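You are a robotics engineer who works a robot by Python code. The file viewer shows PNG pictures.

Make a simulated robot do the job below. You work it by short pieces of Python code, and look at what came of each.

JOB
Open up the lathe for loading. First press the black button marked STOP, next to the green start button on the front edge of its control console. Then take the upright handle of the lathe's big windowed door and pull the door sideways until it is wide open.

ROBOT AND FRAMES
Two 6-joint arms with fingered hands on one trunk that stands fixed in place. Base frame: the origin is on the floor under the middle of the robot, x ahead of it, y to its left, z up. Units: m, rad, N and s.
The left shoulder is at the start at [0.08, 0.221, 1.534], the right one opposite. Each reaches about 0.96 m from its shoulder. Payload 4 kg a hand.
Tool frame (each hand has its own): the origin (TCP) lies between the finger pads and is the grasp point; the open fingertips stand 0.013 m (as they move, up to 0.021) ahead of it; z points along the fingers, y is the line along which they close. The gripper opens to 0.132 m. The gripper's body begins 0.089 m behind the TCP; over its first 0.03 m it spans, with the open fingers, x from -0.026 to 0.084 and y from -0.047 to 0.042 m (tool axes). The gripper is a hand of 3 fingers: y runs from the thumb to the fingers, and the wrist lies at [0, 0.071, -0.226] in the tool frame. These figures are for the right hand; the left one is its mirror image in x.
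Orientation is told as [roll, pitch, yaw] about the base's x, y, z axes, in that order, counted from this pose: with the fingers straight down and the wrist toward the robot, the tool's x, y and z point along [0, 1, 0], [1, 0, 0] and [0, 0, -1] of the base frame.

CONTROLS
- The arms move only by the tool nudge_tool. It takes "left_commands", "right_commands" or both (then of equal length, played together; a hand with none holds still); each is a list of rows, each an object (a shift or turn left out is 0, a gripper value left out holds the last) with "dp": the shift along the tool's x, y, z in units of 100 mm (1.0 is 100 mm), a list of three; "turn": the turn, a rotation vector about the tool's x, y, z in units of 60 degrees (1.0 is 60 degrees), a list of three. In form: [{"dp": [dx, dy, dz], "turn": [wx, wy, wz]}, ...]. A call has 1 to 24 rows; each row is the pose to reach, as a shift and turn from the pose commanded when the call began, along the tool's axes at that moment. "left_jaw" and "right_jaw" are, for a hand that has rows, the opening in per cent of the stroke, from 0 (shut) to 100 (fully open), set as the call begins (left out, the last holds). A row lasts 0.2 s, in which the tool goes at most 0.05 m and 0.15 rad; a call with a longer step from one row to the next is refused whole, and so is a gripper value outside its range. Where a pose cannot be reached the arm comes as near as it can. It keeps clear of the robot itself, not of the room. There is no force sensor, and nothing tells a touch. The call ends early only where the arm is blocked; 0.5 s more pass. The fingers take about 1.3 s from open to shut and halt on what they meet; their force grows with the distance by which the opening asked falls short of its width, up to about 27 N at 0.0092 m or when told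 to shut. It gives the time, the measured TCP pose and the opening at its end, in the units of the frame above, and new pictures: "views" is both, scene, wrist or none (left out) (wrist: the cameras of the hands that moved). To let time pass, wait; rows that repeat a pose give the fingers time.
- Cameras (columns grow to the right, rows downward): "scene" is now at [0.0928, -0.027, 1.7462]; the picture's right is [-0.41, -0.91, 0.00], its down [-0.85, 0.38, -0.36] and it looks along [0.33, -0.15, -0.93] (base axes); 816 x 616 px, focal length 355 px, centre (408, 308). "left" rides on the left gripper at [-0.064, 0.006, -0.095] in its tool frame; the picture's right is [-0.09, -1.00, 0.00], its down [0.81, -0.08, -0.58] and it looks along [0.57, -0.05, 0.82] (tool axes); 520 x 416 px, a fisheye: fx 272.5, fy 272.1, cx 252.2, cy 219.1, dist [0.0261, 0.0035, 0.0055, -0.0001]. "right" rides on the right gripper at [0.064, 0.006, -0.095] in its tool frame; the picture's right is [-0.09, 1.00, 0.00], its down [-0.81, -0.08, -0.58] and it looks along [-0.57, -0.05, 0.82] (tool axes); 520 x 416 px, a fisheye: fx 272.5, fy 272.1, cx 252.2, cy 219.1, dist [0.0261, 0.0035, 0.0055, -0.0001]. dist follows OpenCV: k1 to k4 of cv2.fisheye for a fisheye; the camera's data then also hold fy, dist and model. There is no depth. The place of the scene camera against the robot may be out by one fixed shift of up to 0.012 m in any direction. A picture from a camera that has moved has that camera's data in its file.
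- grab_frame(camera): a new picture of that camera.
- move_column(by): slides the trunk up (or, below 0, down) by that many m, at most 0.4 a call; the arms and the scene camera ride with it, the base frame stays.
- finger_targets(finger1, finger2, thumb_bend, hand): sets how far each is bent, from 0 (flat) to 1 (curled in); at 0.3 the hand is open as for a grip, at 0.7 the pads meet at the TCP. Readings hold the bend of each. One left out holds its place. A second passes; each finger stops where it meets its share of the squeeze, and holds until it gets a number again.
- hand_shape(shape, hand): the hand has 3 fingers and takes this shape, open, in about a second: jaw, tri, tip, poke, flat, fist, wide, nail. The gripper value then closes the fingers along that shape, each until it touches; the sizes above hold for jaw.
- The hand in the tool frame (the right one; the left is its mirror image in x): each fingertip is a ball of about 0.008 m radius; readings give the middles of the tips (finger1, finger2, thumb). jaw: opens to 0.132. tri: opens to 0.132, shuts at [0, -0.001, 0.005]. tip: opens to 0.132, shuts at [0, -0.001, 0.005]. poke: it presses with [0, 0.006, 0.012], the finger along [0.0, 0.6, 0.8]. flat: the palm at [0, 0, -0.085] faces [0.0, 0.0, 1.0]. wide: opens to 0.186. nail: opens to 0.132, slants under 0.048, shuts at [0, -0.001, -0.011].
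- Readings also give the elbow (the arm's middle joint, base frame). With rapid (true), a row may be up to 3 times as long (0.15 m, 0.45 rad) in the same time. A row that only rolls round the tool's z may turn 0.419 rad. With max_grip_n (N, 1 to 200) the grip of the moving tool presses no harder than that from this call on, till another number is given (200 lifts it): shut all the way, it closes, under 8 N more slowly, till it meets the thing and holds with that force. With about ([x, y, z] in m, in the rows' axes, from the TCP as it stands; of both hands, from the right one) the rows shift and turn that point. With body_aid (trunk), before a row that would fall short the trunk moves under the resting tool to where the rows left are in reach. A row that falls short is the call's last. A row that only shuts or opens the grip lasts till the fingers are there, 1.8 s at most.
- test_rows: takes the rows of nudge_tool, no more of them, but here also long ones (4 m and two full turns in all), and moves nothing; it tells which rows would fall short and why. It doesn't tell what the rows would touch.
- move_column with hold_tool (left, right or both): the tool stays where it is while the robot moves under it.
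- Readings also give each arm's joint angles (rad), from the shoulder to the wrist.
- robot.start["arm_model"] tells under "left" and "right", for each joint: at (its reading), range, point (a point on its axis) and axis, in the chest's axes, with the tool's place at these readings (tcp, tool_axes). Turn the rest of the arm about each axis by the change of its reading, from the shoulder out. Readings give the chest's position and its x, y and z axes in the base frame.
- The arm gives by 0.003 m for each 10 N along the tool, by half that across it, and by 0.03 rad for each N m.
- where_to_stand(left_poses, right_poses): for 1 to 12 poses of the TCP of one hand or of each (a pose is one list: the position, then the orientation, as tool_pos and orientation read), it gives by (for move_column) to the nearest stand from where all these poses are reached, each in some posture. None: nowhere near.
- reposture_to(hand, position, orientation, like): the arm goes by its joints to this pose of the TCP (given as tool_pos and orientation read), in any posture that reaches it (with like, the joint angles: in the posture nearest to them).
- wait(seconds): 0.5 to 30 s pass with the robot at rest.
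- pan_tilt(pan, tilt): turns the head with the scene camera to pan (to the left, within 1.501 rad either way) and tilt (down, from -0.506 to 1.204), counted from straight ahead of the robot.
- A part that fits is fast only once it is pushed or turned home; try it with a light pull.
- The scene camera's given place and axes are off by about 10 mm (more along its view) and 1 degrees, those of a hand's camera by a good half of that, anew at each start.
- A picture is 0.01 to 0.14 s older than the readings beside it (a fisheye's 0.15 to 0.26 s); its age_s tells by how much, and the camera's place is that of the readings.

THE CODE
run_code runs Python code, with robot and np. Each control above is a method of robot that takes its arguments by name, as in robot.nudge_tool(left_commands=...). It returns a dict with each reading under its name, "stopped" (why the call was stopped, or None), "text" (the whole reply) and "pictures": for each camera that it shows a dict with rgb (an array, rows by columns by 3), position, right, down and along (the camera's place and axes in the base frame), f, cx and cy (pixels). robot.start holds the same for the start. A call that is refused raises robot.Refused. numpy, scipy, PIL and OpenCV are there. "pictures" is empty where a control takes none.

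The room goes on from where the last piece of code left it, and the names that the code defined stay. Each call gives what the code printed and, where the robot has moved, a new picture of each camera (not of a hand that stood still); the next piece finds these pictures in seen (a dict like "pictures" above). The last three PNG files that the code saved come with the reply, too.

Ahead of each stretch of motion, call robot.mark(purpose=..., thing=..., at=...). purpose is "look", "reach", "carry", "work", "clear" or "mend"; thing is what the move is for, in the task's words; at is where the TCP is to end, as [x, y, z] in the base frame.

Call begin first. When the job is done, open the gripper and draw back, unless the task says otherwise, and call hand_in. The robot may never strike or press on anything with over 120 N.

Request:
begin()

```text
The code runs in /workdir/runs/start0.
t: 0.0
left_tool_pos: [0.3642, 0.2212, 0.8022]
left_orientation: [0.0, 0.001, 0.0]
left_grip_width: 0.1318
left_shape: jaw
left_bend: [0.3, 0.3, 0.3]
left_fingertips: [[-0.0118, 0.0737, 0.0057], [0.0117, 0.0736, 0.0055], [0.0003, -0.0752, 0.0046]]
left_joint angles: [0.0, -0.009, 0.0, 1.299, 0.0, -1.988, 0.0]
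left_elbow: [0.116, 0.2237, 1.1599]
right_tool_pos: [0.3632, -0.2206, 0.8025]
right_orientation: [-0.002, 0.002, 0.0]
right_grip_width: 0.132
right_shape: jaw
right_bend: [0.3, 0.3, 0.3]
right_fingertips: [[0.0121, 0.0742, 0.0045], [-0.0125, 0.074, 0.0046], [-0.0003, -0.0751, 0.0036]]
right_joint angles: [0.0, -0.009, 0.0, 1.3, 0.0, -1.99, 0.0]
right_elbow: [0.1139, -0.2185, 1.1563]
trunk travel left (down, up): [-0.787, 0.053]
chest position: [0.0004, -0.0006, 1.535]
chest axes: [[1.0, 0.0, -0.0016], [0.0, 1.0, 0.0], [0.0016, 0.0, 1.0]]
head pan, tilt: [-0.422, 1.201]
at 0 s; pictures: scene, right, left
```

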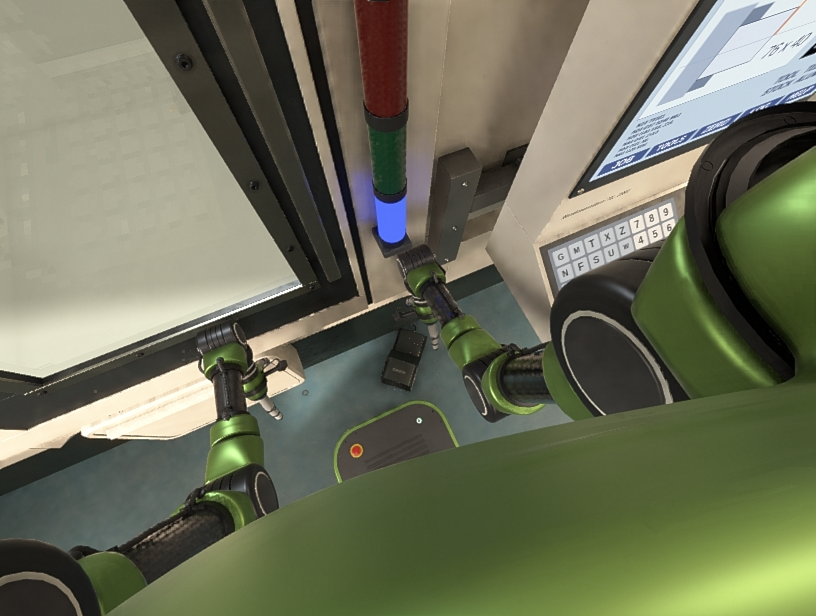

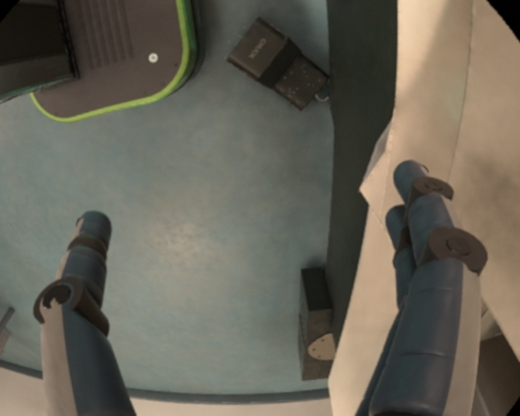

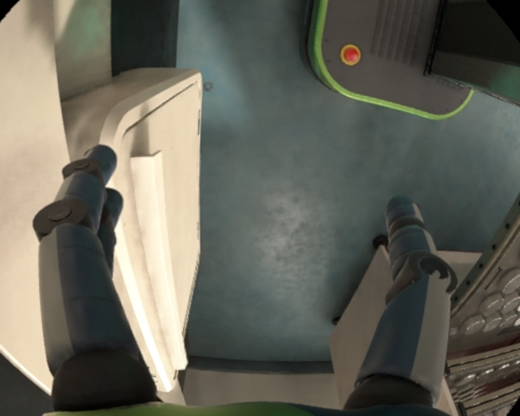

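```python
from PIL import Image
import cv2, json
print(robot.start.keys())
print(json.dumps(robot.start["arm_model"], default=lambda o: o.tolist() if hasattr(o,'tolist') else str(o)))
P0=robot.start["pictures"]
for k,v in P0.items(): print(k,{a:b for a,b in v.items() if a!='rgb'})
robot.mark(purpose="look", thing="control console", at=[0.3632,-0.2206,0.8025])
r=robot.pan_tilt(pan=-0.85, tilt=0.65)
print(r['text'])
P1=r['pictures']['scene']
print({a:b for a,b in P1.items() if a!='rgb'})
```

```text
dict_keys(['stopped', 'text', 't', 'left_tool_pos', 'left_orientation', 'left_grip_width', 'left_shape', 'left_bend', 'left_fingertips', 'left_joint angles', 'left_elbow', 'right_tool_pos', 'right_orientation', 'right_grip_width', 'right_shape', 'right_bend', 'right_fingertips', 'right_joint angles', 'right_elbow', 'trunk travel left (down, up)', 'chest position', 'chest axes', 'head pan, tilt', 'pictures', 'arm_model'])
{"left": {"at": [0.0, -0.0082, 0.0, 1.29852, 0.0, -1.98793, 0.0], "range": [[-1.8675, 1.8675], [-1.15192, 2.16421], [0.0, 0.0], [0.03491, 2.56563], [-2.86234, 2.86234], [-2.00713, 2.00713], [-3.00197, 3.00197]], "point": [[0.0773, 0.2209, 0.1039], [0.0775, 0.2208, 0.0003], [0.0767, 0.2208, -0.1122], [0.113, 0.2208, -0.375], [0.2077, 0.2208, -0.4416], [0.4313, 0.2208, -0.5056], [0.3864, 0.2208, -0.5593]], "axis": [[-0.0016, 0.0, 1.0], [0.0, -1.0, 0.0], [0.0, 0.0, 0.0], [0.0, -1.0, 0.0], [-0.9614, 0.0, 0.2753], [0.0, -1.0, 0.0], [0.6411, 0.0, 0.7674]], "slides": [false, false, false, false, false, false, false], "tcp": [0.3611, 0.2209, -0.7314], "tool_axes": [[0.0, 1.0, 0.0], [1.0, 0.0, 0.0022], [0.0022, 0.0, -1.0]]}, "right": {"at": [0.0, -0.00925, 0.0, 1.30062, 0.0, -1.98898, 0.0], "range": [[-1.8675, 1.8675], [-1.15192, 2.16421], [0.0, 0.0], [0.03491, 2.56563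], [-2.86234, 2.86234], [-2.00713, 2.00713], [-3.00197, 3.00197]], "point": [[0.0773, -0.2208, 0.1039], [0.0775, -0.2208, 0.0003], [0.0766, -0.2208, -0.1122], [0.1126, -0.2208, -0.375], [0.2074, -0.2208, -0.4415], [0.4311, -0.2208, -0.5053], [0.3862, -0.2208, -0.559]], "axis": [[0.0016, 0.0, -1.0], [0.0, -1.0, 0.0], [0.0, 0.0, 0.0], [0.0, -1.0, 0.0], [0.9617, 0.0, -0.2742], [0.0, -1.0, 0.0001], [-0.6411, -0.0001, -0.7675]], "slides": [false, false, false, false, false, false, false], "tcp": [0.3609, -0.2208, -0.7311], "tool_axes": [[0.0, 1.0, -0.0001], [1.0, 0.0, 0.0022], [0.0022, -0.0001, -1.0]]}}
scene {'position': array([ 0.0928, -0.027 ,  1.7462]), 'right': array([-4.102e-01, -9.120e-01,  7.000e-04]), 'down': array([-0.8506,  0.3823, -0.361 ]), 'along': array([ 0.3289, -0.1486, -0.9326]), 'f': 355.0, 'cx': 408.0, 'cy': 308.0, 'age_s': 0.029}
right {'position': array([ 0.3692, -0.1558,  0.8966]), 'right': array([ 9.958e-01, -9.180e-02, -6.000e-04]), 'down': array([-0.0748, -0.815 ,  0.5746]), 'along': array([-0.0532, -0.5721, -0.8185]), 'f': 272.5, 'cx': 252.2, 'cy': 219.1, 'fy': 272.1, 'dist': array([ 0.0261,  0.0035,  0.0055, -0.0001]), 'model': 'fisheye', 'age_s': 0.197}
left {'position': array([0.3697, 0.1571, 0.8961]), 'right': array([-0.9957, -0.0927,  0.0026]), 'down': array([-0.0744,  0.8153,  0.5741]), 'along': array([-0.0553,  0.5715, -0.8187]), 'f': 272.5, 'cx': 252.2, 'cy': 219.1, 'fy': 272.1, 'dist': array([ 0.0261,  0.0035,  0.0055, -0.0001]), 'model': 'fisheye', 'age_s': 0.184}
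t: 1.4
left_tool_pos: [0.3644, 0.2209, 0.802]
left_orientation: [0.0, 0.001, 0.0]
left_grip_width: 0.1318
left_shape: jaw
left_bend: [0.3, 0.3, 0.3]
left_fingertips: [[-0.0118, 0.0737, 0.0057], [0.0117, 0.0736, 0.0055], [0.0003, -0.0752, 0.0046]]
left_joint angles: [-0.002, -0.007, 0.0, 1.297, 0.0, -1.988, 0.002]
left_elbow: [0.116, 0.2237, 1.1599]
right_tool_pos: [0.3635, -0.221, 0.8024]
right_orientation: [-0.002, 0.002, 0.0]
right_grip_width: 0.132
right_shape: jaw
right_bend: [0.3, 0.3, 0.3]
right_fingertips: [[0.0121, 0.0742, 0.0045], [-0.0125, 0.074, 0.0046], [-0.0003, -0.0751, 0.0036]]
right_joint angles: [0.002, -0.009, 0.0, 1.299, 0.0, -1.99, -0.002]
right_elbow: [0.1165, -0.2185, 1.1572]
trunk travel left (down, up): [-0.787, 0.053]
chest position: [0.0004, -0.0006, 1.535]
chest axes: [[1.0, 0.0, -0.0017], [0.0, 1.0, 0.0], [0.0017, 0.0, 1.0]]
head pan, tilt: [-0.85, 0.651]
{'position': array([ 0.1045, -0.0813,  1.7952]), 'right': array([-0.7511, -0.6602,  0.0012]), 'down': array([-0.4011,  0.4548, -0.7952]), 'along': array([ 0.5244, -0.5978, -0.6063]), 'f': 355.0, 'cx': 408.0, 'cy': 308.0, 'age_s': 0.03}
at 1 s; pictures: scene
```

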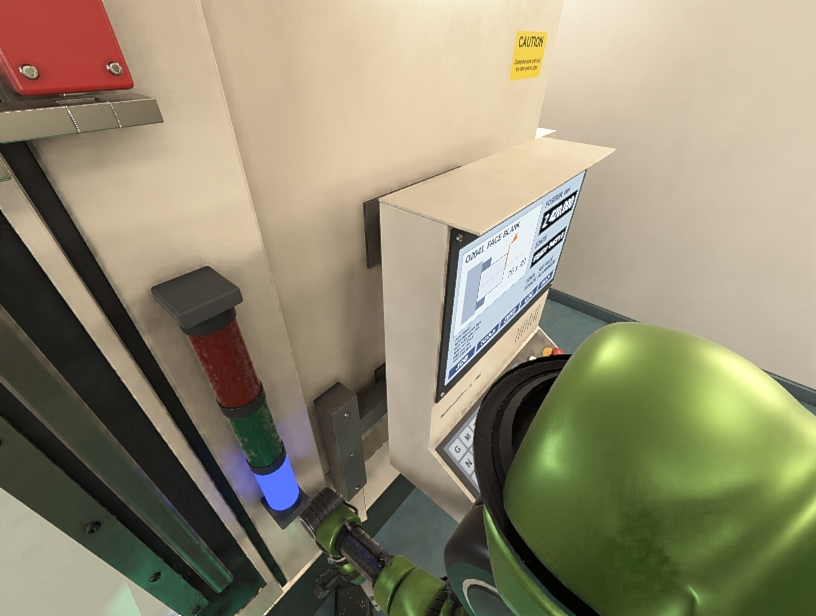

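```python
def save(p,name,scale=1,box=None):
    im=Image.fromarray(np.asarray(p['rgb']).astype(np.uint8))
    if box: im=im.crop(box)
    if scale!=1: im=im.resize((int(im.width*scale),int(im.height*scale)),Image.LANCZOS)
    im.save(name)
robot.mark(purpose="look", thing="lathe door handle", at=[0.3632,-0.2206,0.8025])
r=robot.pan_tilt(pan=0.3, tilt=0.6)
P2=r['pictures']['scene']
print({a:b for a,b in P2.items() if a!='rgb'})
```

```text
{'position': array([0.1388, 0.0326, 1.8006]), 'right': array([ 2.943e-01, -9.557e-01, -5.000e-04]), 'down': array([-0.5418, -0.1664, -0.8239]), 'along': array([ 0.7873,  0.2428, -0.5667]), 'f': 355.0, 'cx': 408.0, 'cy': 308.0, 'age_s': 0.03}
at 3 s; pictures: scene
```

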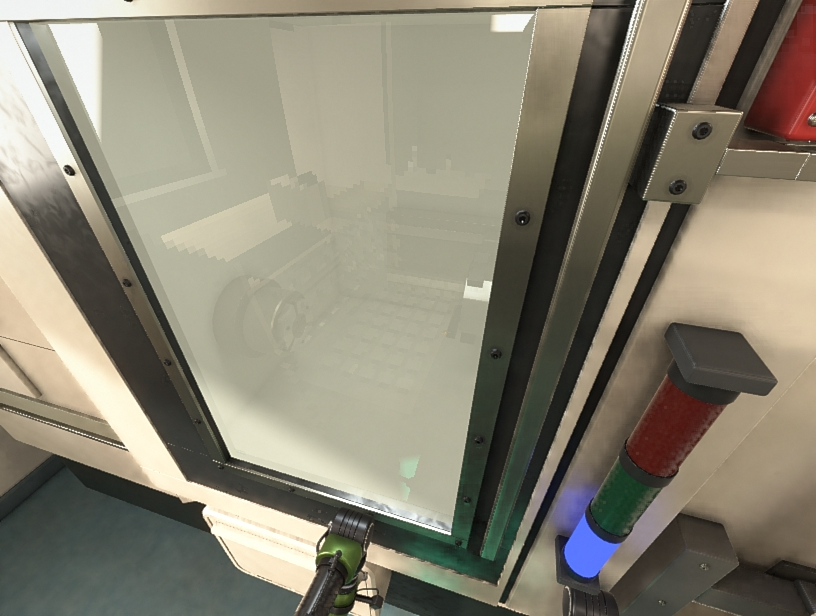

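```python
PS=P0['scene']
save(P2,'a.png',2.5,(440,0,816,616))
save(PS,'b.png',3,(130,0,500,400))
save(P1,'c.png',2.5,(0,0,400,616))
```

```text
at 3 s; pictures: a.png, b.png, c.png
```

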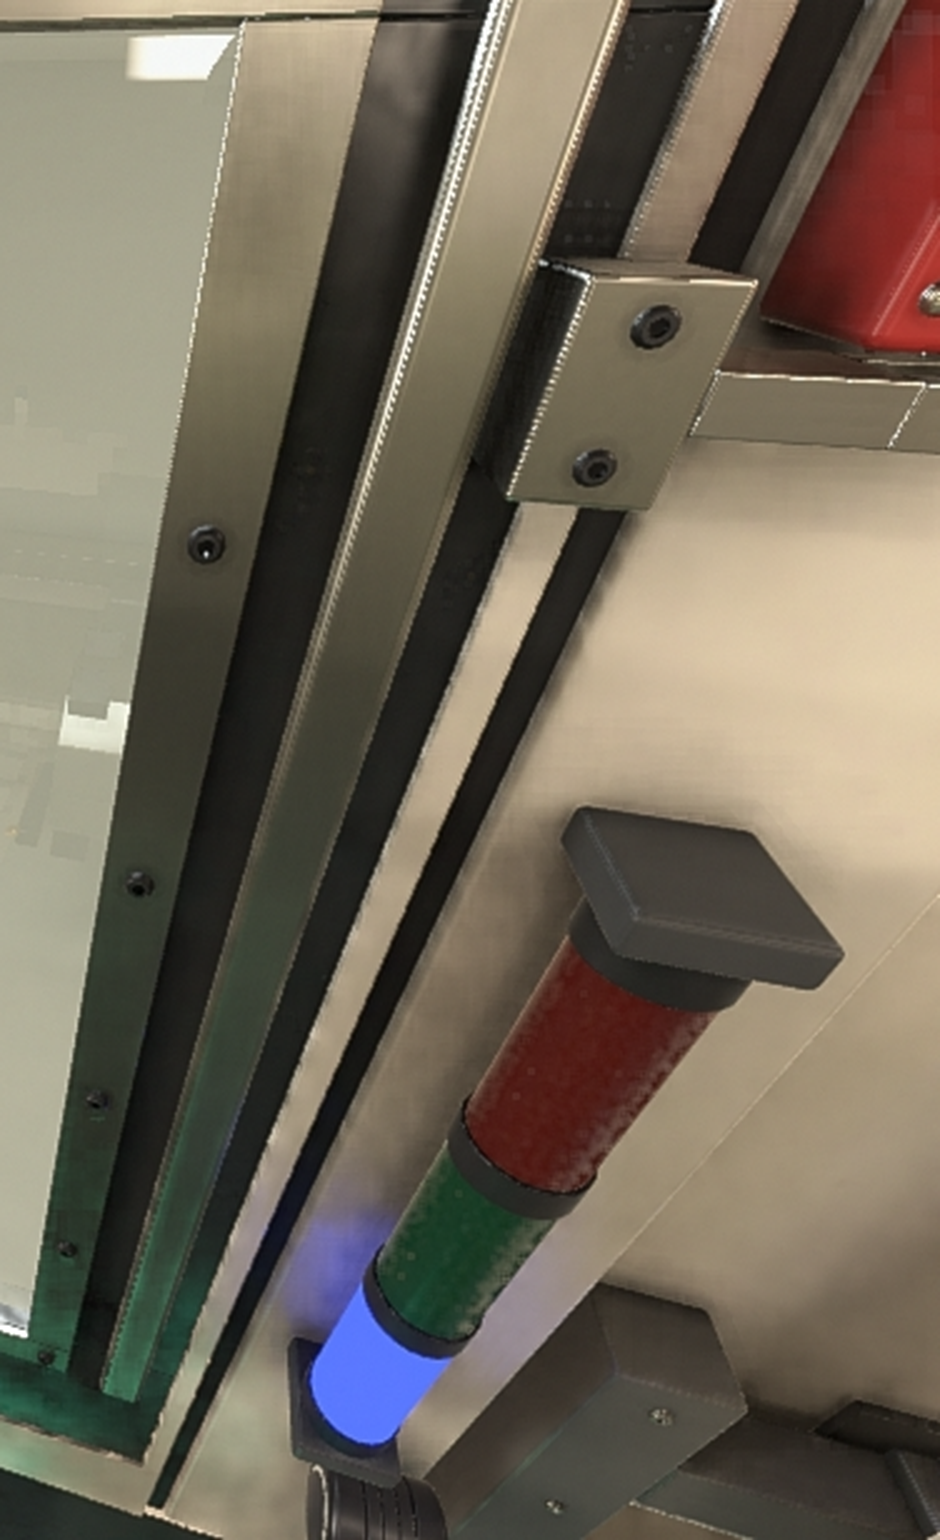

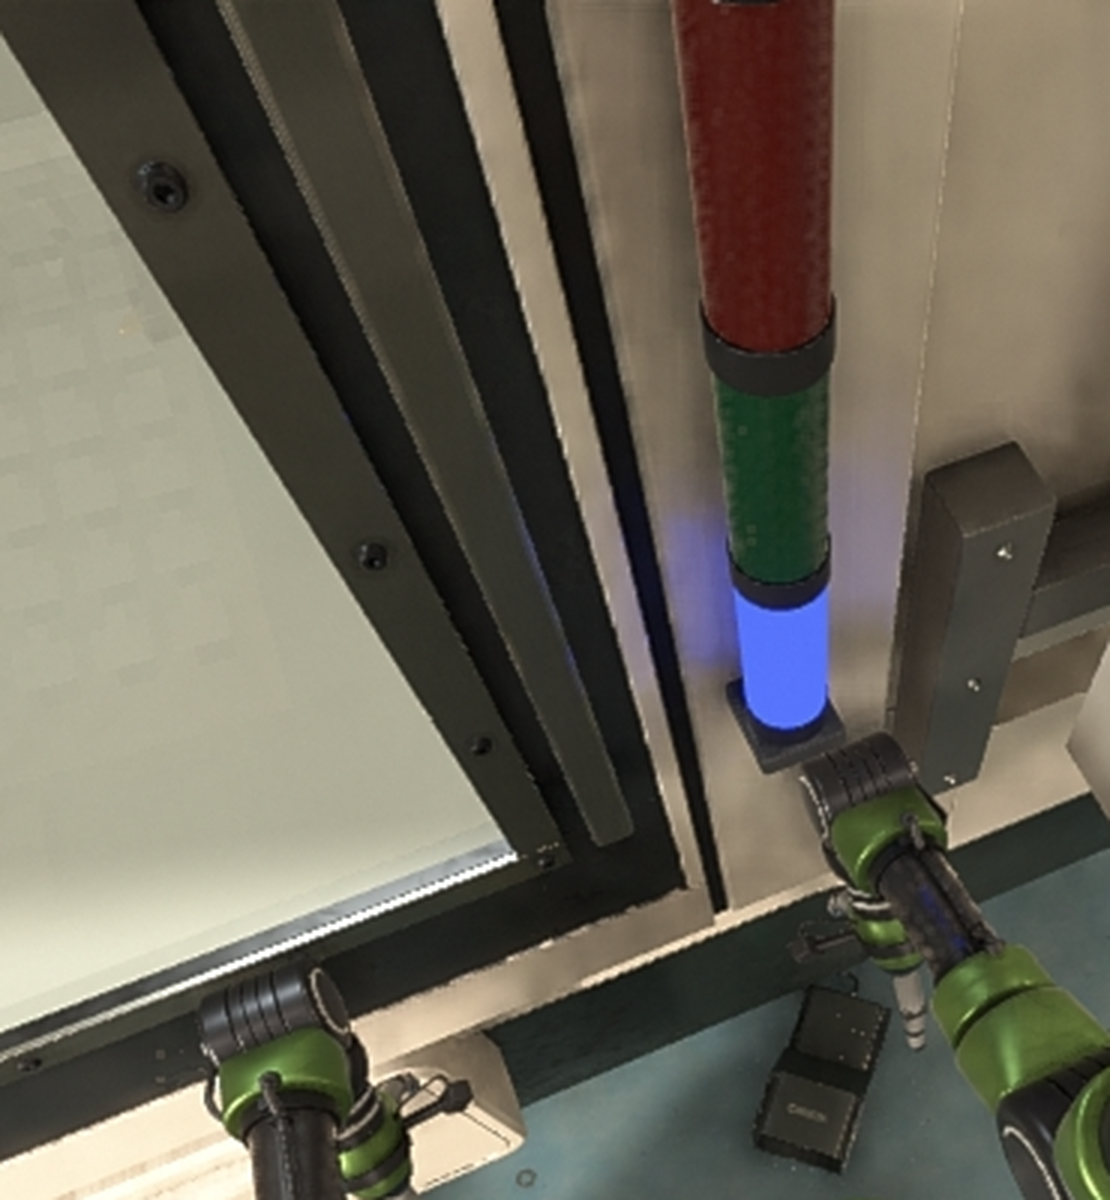

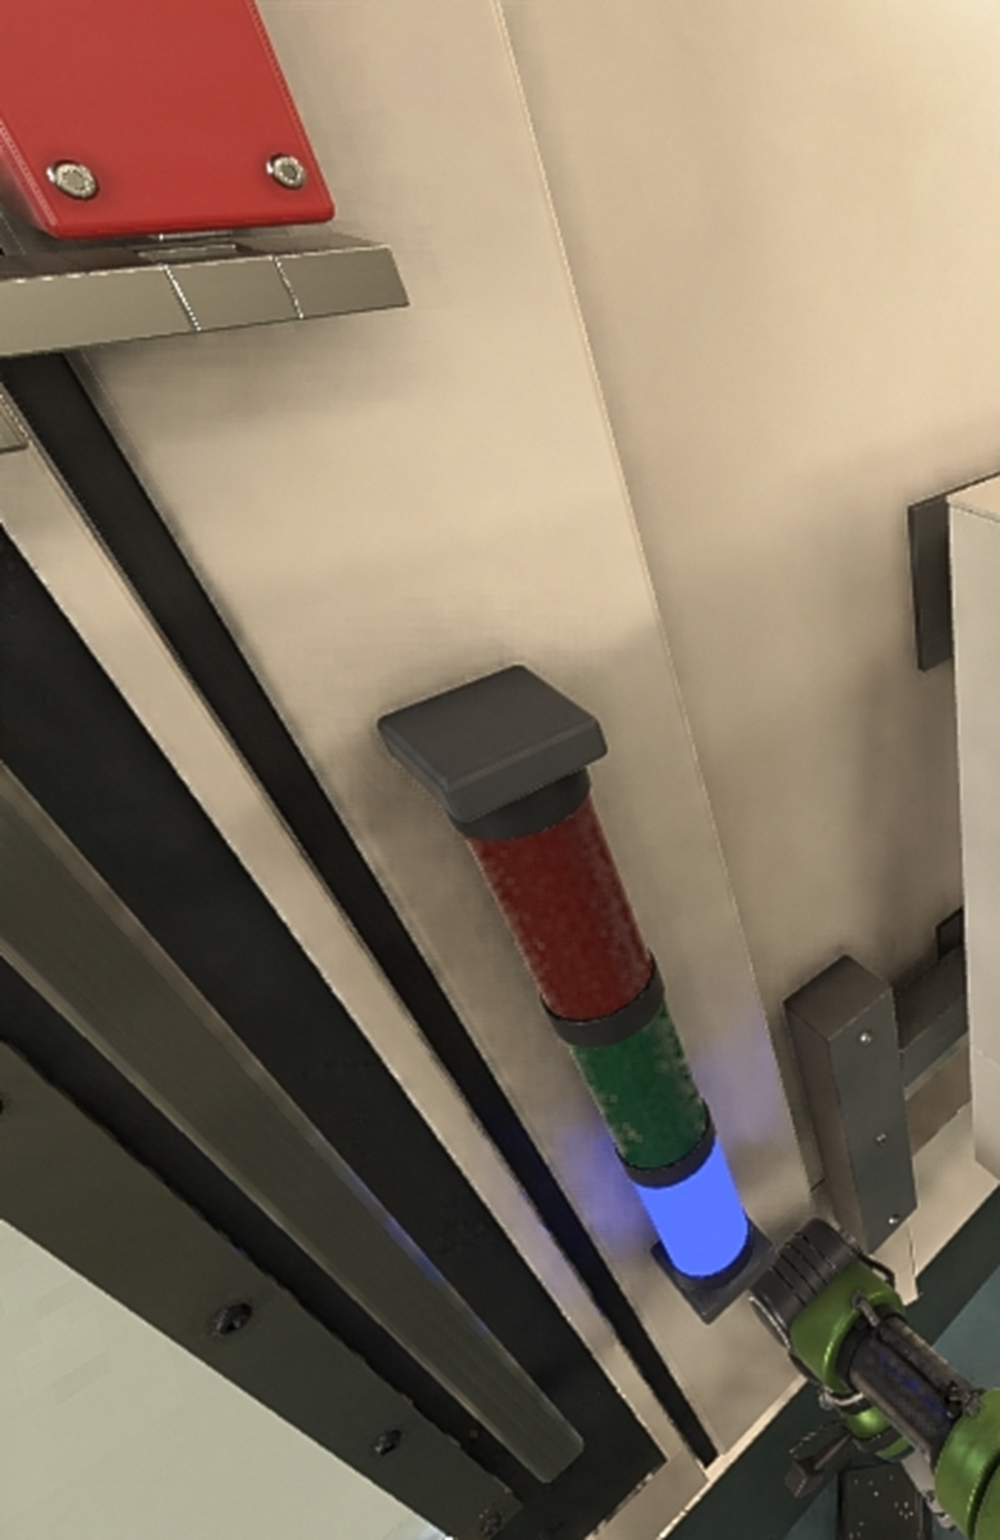

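```python
def ray(p,u,v):
    if p.get('model')=='fisheye':
        K=np.array([[p['f'],0,p['cx']],[0,p['fy'],p['cy']],[0,0,1.]])
        x=(u-p['cx'])/p['f']; y=(v-p['cy'])/p['fy']; td=np.hypot(x,y); k=p['dist']; t=td
        for _ in range(20):
            f=t*(1+k[0]*t**2+k[1]*t**4+k[2]*t**6+k[3]*t**8)-td
            t-=f/(1+3*k[0]*t**2+5*k[1]*t**4+7*k[2]*t**6+9*k[3]*t**8)
        s=np.sin(t)/max(td,1e-9)
        d=x*s*np.array(p['right'])+y*s*np.array(p['down'])+np.cos(t)*np.array(p['along'])
    else:
        d=(u-p['cx'])/p['f']*np.array(p['right'])+(v-p['cy'])/p['f']*np.array(p['down'])+np.array(p['along'])
    return np.array(p['position']),d/np.linalg.norm(d)
def proj(p,X):
    d=np.array(X)-np.array(p['position']); x,y,z=d@np.array(p['right']),d@np.array(p['down']),d@np.array(p['along'])
    if p.get('model')=='fisheye':
        r=np.hypot(x,y); t=np.arctan2(r,z); k=p['dist']; td=t*(1+k[0]*t**2+k[1]*t**4+k[2]*t**6+k[3]*t**8)
        return np.array([p['cx']+p['f']*td*x/r,p['cy']+p['fy']*td*y/r])
    return np.array([p['cx']+p['f']*x/z,p['cy']+p['f']*y/z])
def tri(obs):
    A=np.zeros((3,3));b=np.zeros(3)
    for p,u,v in obs:
        o,d=ray(p,u,v);M=np.eye(3)-np.outer(d,d);A+=M;b+=M@o
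    X=np.linalg.solve(A,b)
    return X,[np.round(proj(p,X)-[u,v],1).tolist() for p,u,v in obs]
def onplane(p,u,v,ax,val):
    o,d=ray(p,u,v); return o+d*(val-o[ax])/d[ax]
np.set_printoptions(precision=4,suppress=True)
A=lambda x,y:(P2,440+x/2.5-.5,y/2.5-.5)
B=lambda x,y:(PS,130+x/3-.5,y/3-.5)
C=lambda x,y:(P1,x/2.5-.5,y/2.5-.5)
for n,o in dict(s2=[A(138,885),B(162,187)],s3=[A(96,1100),B(372,556),C(230,1319)],s4=[A(68,1249),B(481,745),C(386,1442)],s5=[A(47,1357),B(545,862),C(490,1524)],
  hbL=[A(105,1392),B(597,845),C(548,1482)],hbR=[A(135,1400),B(632,832),C(583,1447)],
  blackcorner=[A(145,1463),B(686,888),C(666,1461)],
  towertopFL=[A(636,918),C(452,790)],towertopFR=[A(843,955),C(600,722)],towertopBL=[A(578,810),C(381,718)],
  towerbot=[B(765,770),C(708,1322)],
  mountscrew=[A(662,1416),B(1005,552),C(866,1038)],mountscrew2=[A(555,1505),B(974,684),C(882,1139)],
  conscrew=[(PS,581,190),(P1,443,394)],concorner=[(PS,486,248),(P1,391,464)],
  ).items():
    print(n,*tri(o))
```

```text
s2 [0.4529 0.0254 1.5355] [[2.5, -1.2], [-1.7, 3.2]]
s3 [0.4651 0.0264 1.3696] [[2.7, -4.0], [0.8, 1.0], [-1.1, 6.1]]
s4 [0.4613 0.0268 1.2168] [[2.6, -4.1], [0.9, 0.7], [-1.0, 6.3]]
s5 [0.4604 0.0284 1.0618] [[2.1, -4.1], [1.4, 0.1], [-1.3, 6.6]]
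hbL [ 0.4243 -0.012   1.1238] [[2.0, -4.5], [2.0, 0.2], [-1.6, 6.6]]
hbR [ 0.4335 -0.0343  1.1056] [[2.4, -4.6], [1.1, 0.5], [-0.7, 6.0]]
blackcorner [ 0.4649 -0.0617  0.9217] [[1.0, -3.5], [1.7, -0.2], [-0.8, 4.8]]
towertopFL [ 0.417  -0.1323  1.5956] [[2.2, -3.9], [1.1, 3.9]]
towertopFR [ 0.4142 -0.1872  1.598 ] [[2.7, -4.2], [1.0, 3.8]]
towertopBL [ 0.4795 -0.1314  1.5971] [[2.9, -4.8], [1.4, 5.2]]
towerbot [ 0.4502 -0.1341  1.0916] [[-0.0, 0.0], [0.1, 0.0]]
mountscrew [ 0.4786 -0.3228  1.1931] [[0.9, -4.2], [0.9, -0.4], [0.6, 3.4]]
mountscrew2 [ 0.4813 -0.3229  1.0399] [[1.2, -4.4], [0.8, -0.1], [0.5, 3.6]]
conscrew [ 0.3259 -0.4311  1.2901] [[-0.8, -0.8], [1.0, 0.4]]
concorner [ 0.4468 -0.4087  0.9416] [[-0.2, -0.2], [0.3, 0.1]]
at 3 s; pictures: none, as the robot has not moved
```

```python
save(PS,'a.png',3.5,(470,0,816,360))
save(P1,'b.png',3.5,(350,120,650,540))
save(P0['right'],'c.png',2)
```

```text
at 3 s; pictures: a.png, b.png, c.png
```

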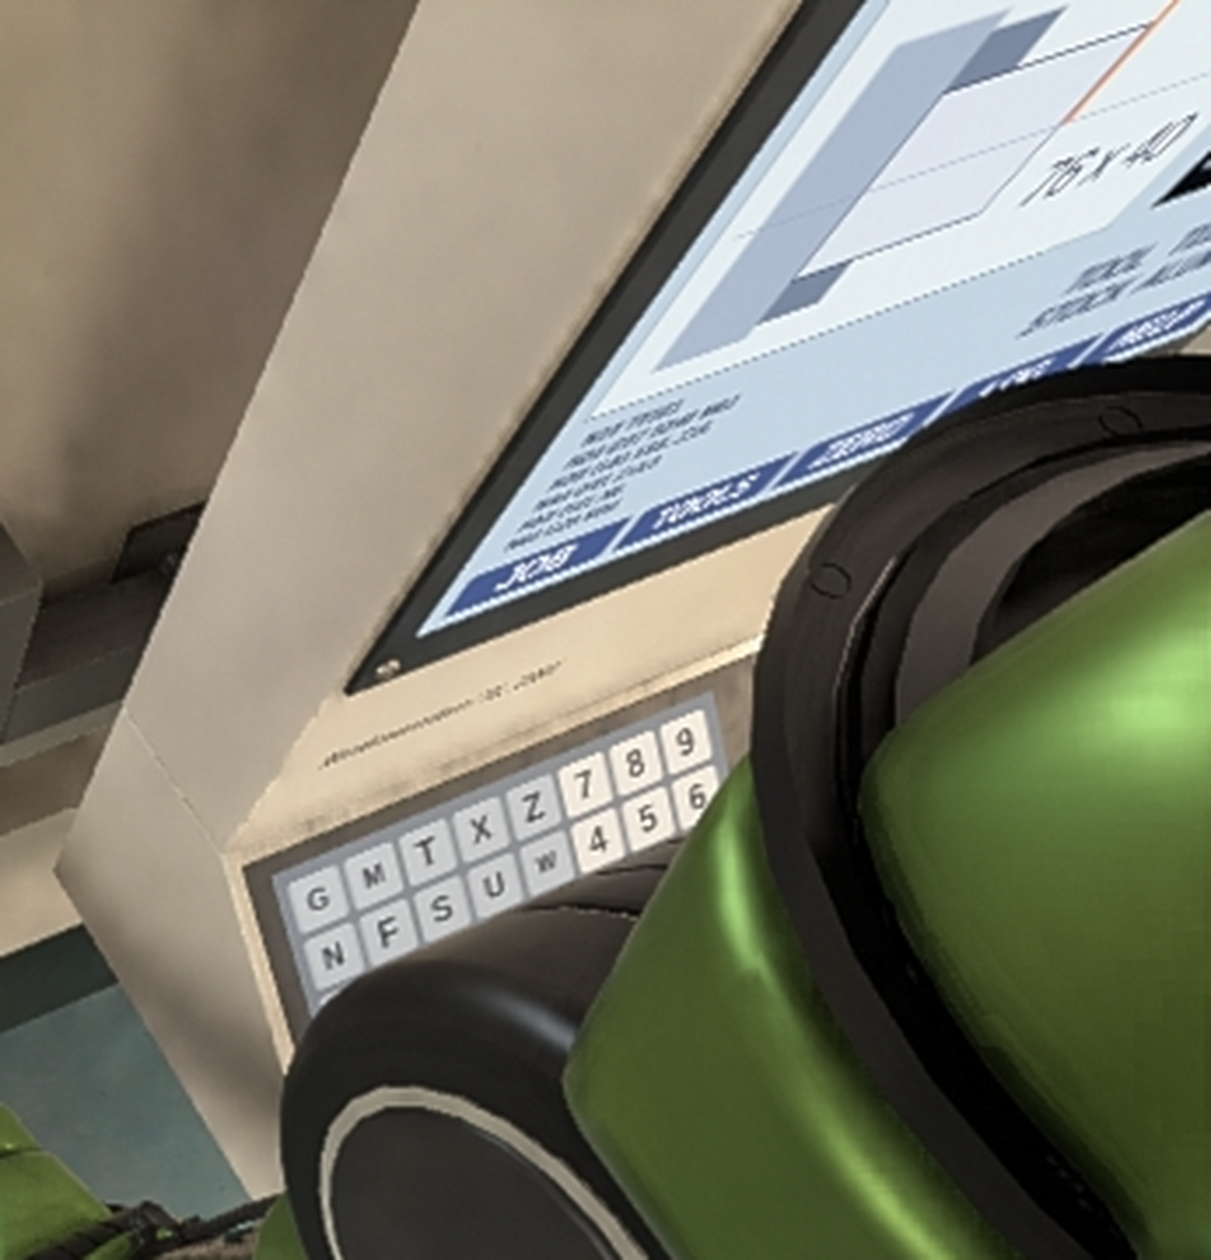

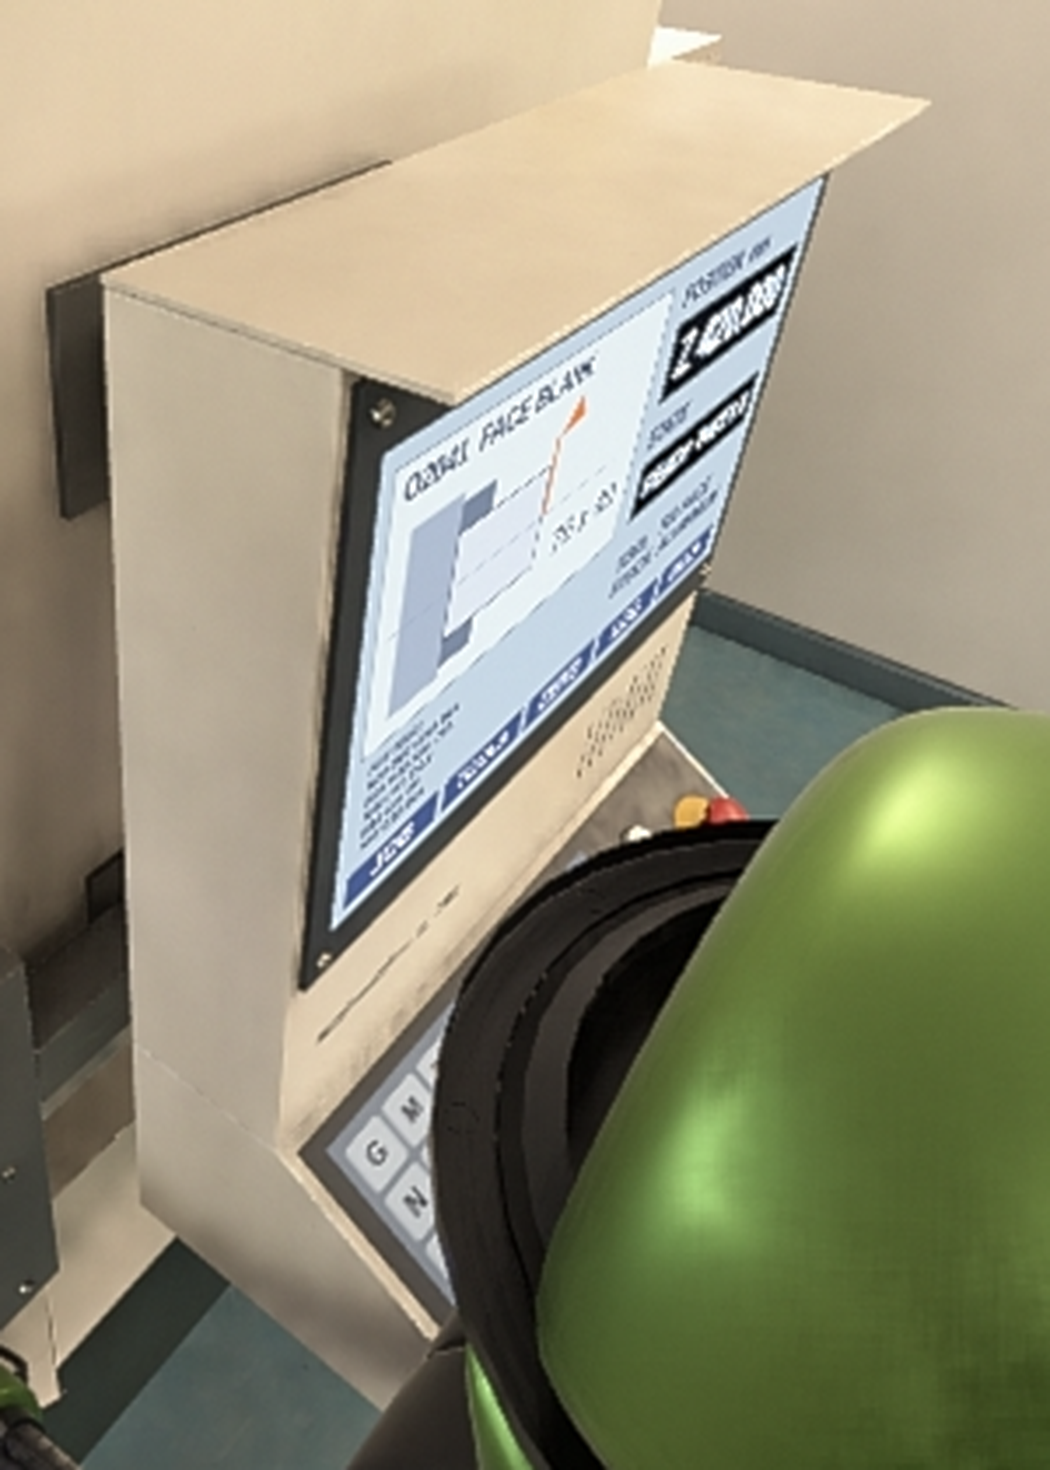

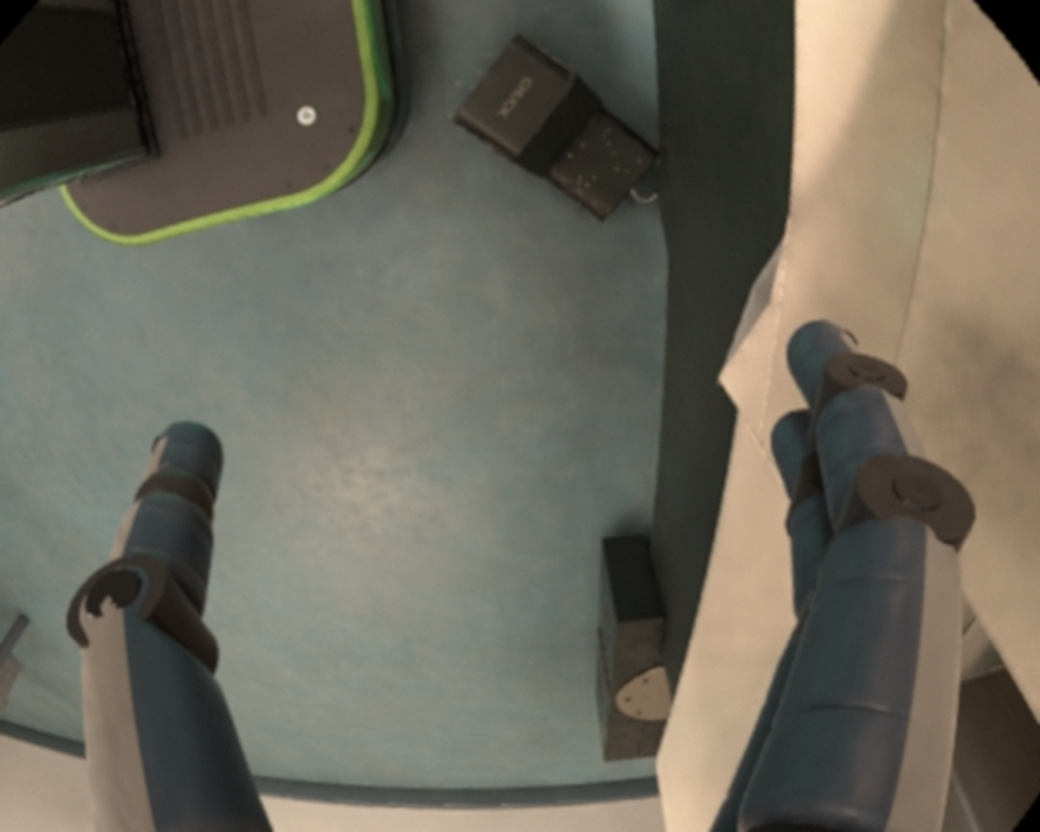

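```python
from scipy.optimize import least_squares
from scipy.spatial.transform import Rotation as Rot
D=lambda x,y:(PS,470+x/3.5-.5,y/3.5-.5)
E=lambda x,y:(P1,350+x/3.5-.5,120+y/3.5-.5)
pts=dict(s2=[A(138,885),B(162,187)],s3=[A(96,1100),B(372,556),C(230,1319)],s4=[A(68,1249),B(481,745),C(386,1442)],s5=[A(47,1357),B(545,862),C(490,1524)],
  hbL=[A(105,1392),B(597,845),C(548,1482)],hbR=[A(135,1400),B(632,832),C(583,1447)],
  blackcorner=[A(145,1463),B(686,888),C(666,1461)],
  towertopFL=[A(636,918),C(452,790)],towertopFR=[A(843,955),C(600,722)],towertopBL=[A(578,810),C(381,718)],
  towerbot=[B(765,770),C(708,1322)],
  mountscrew=[A(662,1416),B(1005,552),C(866,1038)],mountscrew2=[A(555,1505),B(974,684),C(882,1139)],mountscrew3=[B(950,780),C(893,1220)],
  conscrew=[D(388,669),E(323,961)],conbackbot=[D(55,872),E(141,1202)],bezel=[D(346,692),E(302,991)],scr=[D(417,637),E(332,929)],
  kb=[D(243,866),E(299,1154)],G=[D(318,898),E(376,1153)],N=[D(333,956),E(416,1201)],M=[D(374,875),E(411,1110)],
  jaw=[D(655,371),E(389,718)],orange=[D(1066,122),E(543,517)],seam=[D(127,710),E(134,1047)],
  )
def corr(p,x):
    R=np.array([p['right'],p['down'],p['along']]).T
    U,_,Vt=np.linalg.svd(R);R=U@Vt
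    R2=R@Rot.from_rotvec(x[:3]).as_matrix()
    q=dict(p);q['right'],q['down'],q['along']=R2.T;q['position']=np.array(p['position'])+R@x[3:6]
    return q
names=list(pts)
def res(z):
    x=z[:6];X=z[6:].reshape(-1,3);out=[]
    for n,Xi in zip(names,X):
        for p,u,v in pts[n]: out+=list((proj(corr(p,x),Xi)-[u,v])/0.5)
    Xd=dict(zip(names,X))
    for a,b in [('s2','s3'),('s3','s4'),('s4','s5'),('mountscrew','mountscrew2'),('mountscrew2','mountscrew3')]:
        out+=list((Xd[a]-Xd[b])[:2]/0.001)
    out+=list(x[:3]/0.015)+list(x[3:]/0.008)
    return np.array(out)
z0=np.r_[np.zeros(6),np.concatenate([tri(pts[n])[0] for n in names])]
s=least_squares(res,z0,loss='soft_l1')
xs=s.x[:6];print(xs,np.sqrt(np.mean(s.fun**2)))
for n,Xi in zip(names,s.x[6:].reshape(-1,3)): print(n,Xi)
cS,c1,c2=[corr(p,xs) for p in (PS,P1,P2)]
```

```text
[ 0.0006  0.0196  0.0014  0.0075 -0.0007 -0.0008] 0.5449608320277398
s2 [0.4712 0.012  1.5223]
s3 [0.4712 0.0118 1.3582]
s4 [0.4712 0.0112 1.1943]
s5 [0.4713 0.011  1.0303]
hbL [ 0.433  -0.0303  1.0955]
hbR [ 0.4411 -0.0533  1.0792]
blackcorner [ 0.4762 -0.0845  0.8793]
towertopFL [ 0.4159 -0.1458  1.5951]
towertopFR [ 0.4138 -0.202   1.5967]
towertopBL [ 0.4792 -0.1458  1.5961]
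towerbot [ 0.4085 -0.144   1.1533]
mountscrew [ 0.4804 -0.3493  1.1797]
mountscrew2 [ 0.4807 -0.3491  1.026 ]
mountscrew3 [ 0.4808 -0.3491  0.8716]
conscrew [ 0.2966 -0.4133  1.3322]
conbackbot [ 0.4102 -0.4017  1.0023]
bezel [ 0.2992 -0.4007  1.3204]
scr [ 0.2997 -0.4235  1.3432]
kb [ 0.2933 -0.403   1.1863]
G [ 0.266  -0.4389  1.1713]
N [ 0.2393 -0.4421  1.1489]
M [ 0.2645 -0.4713  1.1754]
jaw [ 0.2971 -0.4458  1.4598]
orange [ 0.293  -0.5542  1.5113]
seam [ 0.3952 -0.386   1.2037]
at 3 s; pictures: none, as the robot has not moved
```

```python
def cc(o): return (corr(o[0],xs),o[1],o[2])
for n,o in dict(topback=E(103,279),visor=E(456,396),scrtop=E(340,368),kbtop=E(277,1150),kbedge=E(431,1340),botback=E(141,1202),botedge=E(382,1412),
   S_bot=D(250,1198),S_kb=D(285,1075),S_kbtop=D(222,853),S_botback=D(55,872)).items():
    print(n,onplane(*cc(o),1,-0.393))
print('right side kb top',onplane(*cc(E(661,720)),0,0.297), 'scr right', onplane(*cc(E(706,569)),0,0.297),'visor right',onplane(*cc(E(930,102)),2,1.63))
# door
for n,o in dict(hTL=A(511,0),hTR=A(628,0),hmL=A(330,640),hmR=A(420,640),hbL=A(105,1392),hbR=A(135,1400),hleft=A(487,0)).items():
    print(n,onplane(*cc(o),0,0.43))
for n,uv in dict(sL1=(69,170),sL2=(126,283),sL3=(167,362),sL4=(197,422),sR1=(522,218),blackL=(187,481),doorL=(128,449),doorL2=(0,215),railL=(0,390),dooredgeR=(497,603)).items():
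    print(n,onplane(c2,*uv,0,0.474))
save(P2,'a.png',3,(0,200,400,616))
```

```text
topback [ 0.4045 -0.393   1.6365]
visor [ 0.26   -0.393   1.6373]
scrtop [ 0.3015 -0.393   1.6337]
kbtop [ 0.3002 -0.393   1.1948]
kbedge [ 0.1962 -0.393   1.1312]
botback [ 0.402  -0.393   1.0239]
botedge [ 0.213 -0.393  1.017]
S_bot [ 0.1542 -0.393   1.0147]
S_kb [ 0.1952 -0.393   1.1263]
S_kbtop [ 0.3026 -0.393   1.1925]
S_botback [ 0.4023 -0.393   1.0201]
right side kb top [ 0.297  -0.864   1.1941] scr right [ 0.297  -0.8609  1.3317] visor right [ 0.267  -0.9073  1.63  ]
hTL [ 0.43   -0.0287  1.8329]
hTR [ 0.43   -0.052   1.8323]
hmL [ 0.43   -0.0306  1.6746]
hmR [ 0.43   -0.0565  1.6783]
hbL [ 0.43   -0.0299  1.1025]
hbR [ 0.43   -0.05    1.1048]
hleft [ 0.43   -0.0238  1.833 ]
sL1 [0.474  0.5694 1.6867]
sL2 [0.474  0.5705 1.5202]
sL3 [0.474  0.5686 1.3562]
sL4 [0.474  0.57   1.1877]
sR1 [0.474  0.0115 1.6859]
blackL [0.474  0.7193 0.8906]
doorL [0.474  0.8763 0.9649]
doorL2 [0.474  0.7676 1.6062]
railL [0.474  1.2585 1.068 ]
dooredgeR [ 0.474  -0.0988  0.7936]
at 3 s; pictures: a.png
```

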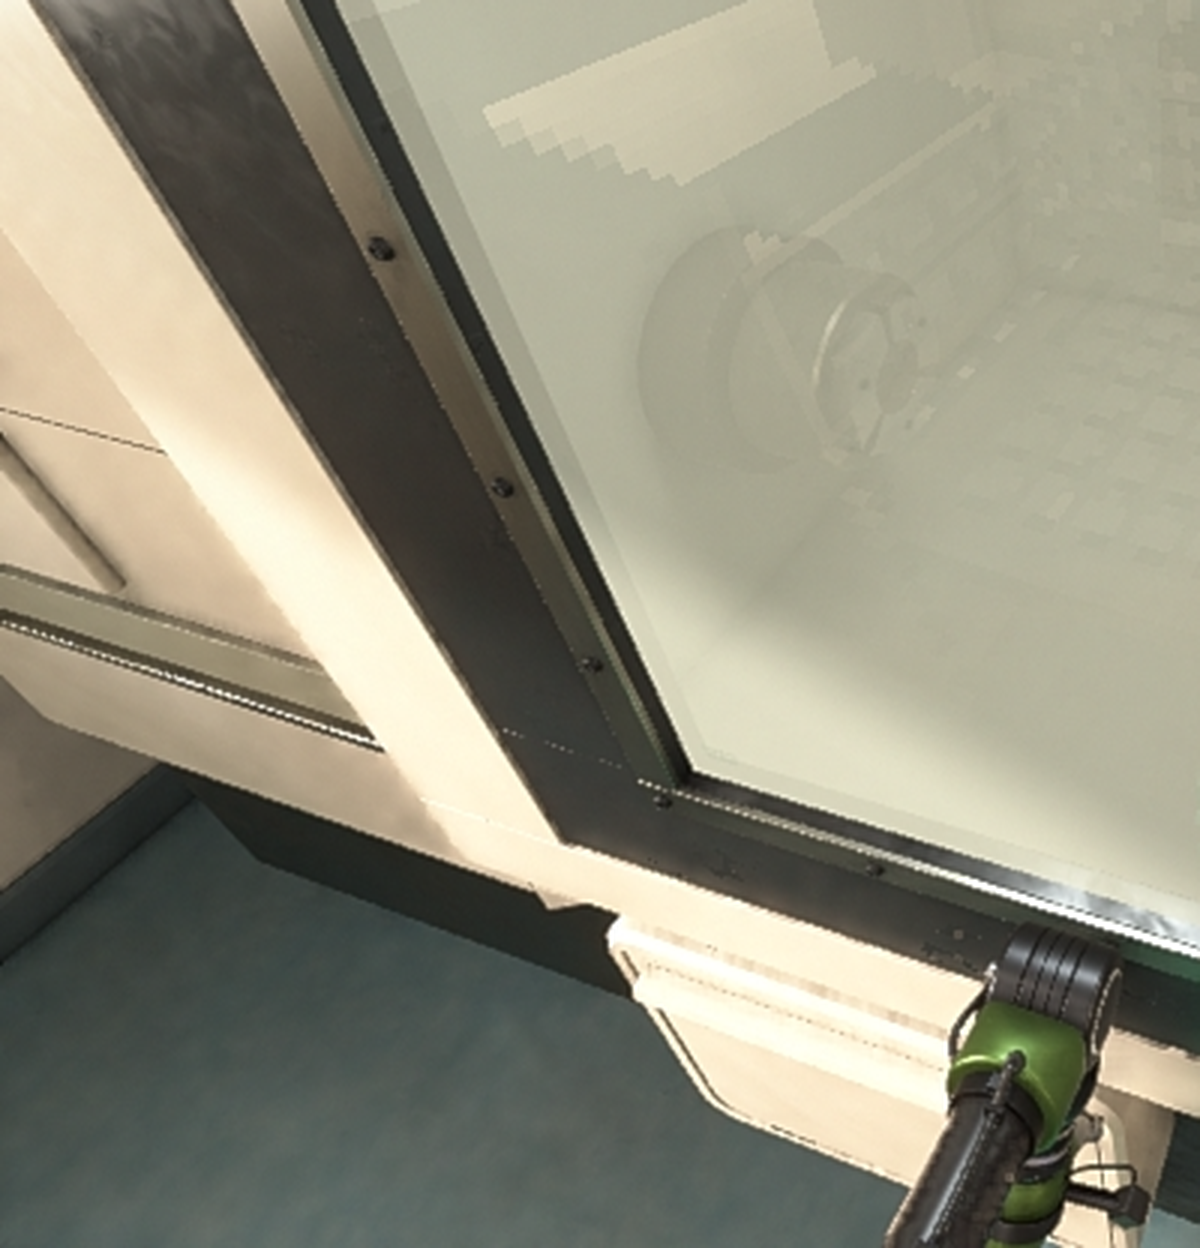

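```python
R0=P0['right'];L0=P0['left']
print('right cam floor border')
for uv in [(3,110),(3,200),(3,300),(10,335),(3,360),(130,390),(320,385),(330,130)]: print(uv,onplane(R0,*uv,2,0))
print('left cam')
for uv in [(380,242),(450,312),(515,205),(335,322),(200,357),(515,120)]: print(uv,onplane(L0,*uv,2,0))
AM=robot.start['arm_model']
def fk(hand,q,chest=np.array([0,0,1.535]),full=False):
    m=AM[hand];T=np.eye(4);Ts=[]
    for i in range(7):
        a=np.array(m['axis'][i],float)
        if np.linalg.norm(a)>0:
            a/=np.linalg.norm(a);Rm=Rot.from_rotvec(a*(q[i]-m['at'][i])).as_matrix();p=np.array(m['point'][i])
            G=np.eye(4);G[:3,:3]=Rm;G[:3,3]=p-Rm@p;T=T@G
        Ts.append(T.copy())
    Rt=np.array(m['tool_axes']).T;U,_,Vt=np.linalg.svd(Rt);Rt=U@Vt
    pos=T[:3,:3]@np.array(m['tcp'])+T[:3,3]+chest;Rr=T[:3,:3]@Rt
    if full:
        J=[Ts[i][:3,:3]@np.array(m['point'][i])+Ts[i][:3,3]+chest for i in range(7)]
        return pos,Rr,np.array(J)
    return pos,Rr
Rbase=np.array([[0,1,0],[1,0,0],[0,0,-1.]]).T
def o2R(o): return Rot.from_euler('xyz',o).as_matrix()@Rbase
def R2o(R): return Rot.from_matrix(R@Rbase.T).as_euler('xyz')
idx=[0,1,3,4,5,6]
def ik(hand,pos,R,q0,chest=np.array([0,0,1.535])):
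    rg=np.array(AM[hand]['range'])[idx];q0=np.array(q0,float)
    def f(x):
        q=np.zeros(7);q[idx]=x;p,Rr=fk(hand,q,chest)
        return np.r_[p-pos,0.2*Rot.from_matrix(Rr@R.T).as_rotvec(),1e-4*(x-q0[idx])]
    s=least_squares(f,np.clip(q0[idx],rg[:,0]+1e-3,rg[:,1]-1e-3),bounds=(rg[:,0],rg[:,1]))
    q=np.zeros(7);q[idx]=s.x
    return q,np.linalg.norm(s.fun[:6])
print(fk('right',robot.start['right_joint angles'],full=True))
save(P0['left'],'a.png',2)
```

```text
right cam floor border
(3, 110) [-0.6681 -0.1363  0.    ]
(3, 200) [-0.9483 -0.5468  0.    ]
(3, 300) [-1.7527 -1.3905 -0.    ]
(10, 335) [-2.2685 -1.9908  0.    ]
(3, 360) [-3.3485 -2.8466  0.    ]
(130, 390) [-1.2079 -2.9069  0.    ]
(320, 385) [ 0.7604 -2.6979  0.    ]
(330, 130) [ 0.6111 -0.4344  0.    ]
left cam
(380, 242) [-0.291   0.8578  0.    ]
(450, 312) [-1.1864  1.4684  0.    ]
(515, 205) [-1.1003  0.5602  0.    ]
(335, 322) [-0.2628  1.4984  0.    ]
(200, 357) [0.5727 2.0342 0.    ]
(515, 120) [-0.785   0.1511  0.    ]
(array([ 0.3606, -0.2208,  0.8039]), array([[ 0.    ,  1.    ,  0.0008],
       [ 1.    ,  0.    , -0.0001],
       [-0.0001,  0.0008, -1.    ]]), array([[ 0.0773, -0.2208,  1.6389],
       [ 0.0775, -0.2208,  1.5353],
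       [ 0.0766, -0.2208,  1.4228],
       [ 0.1127, -0.2208,  1.16  ],
       [ 0.2075, -0.2208,  1.0935],
       [ 0.4311, -0.2208,  1.0296],
       [ 0.3862, -0.2208,  0.976 ]]))
at 3 s; pictures: a.png
```

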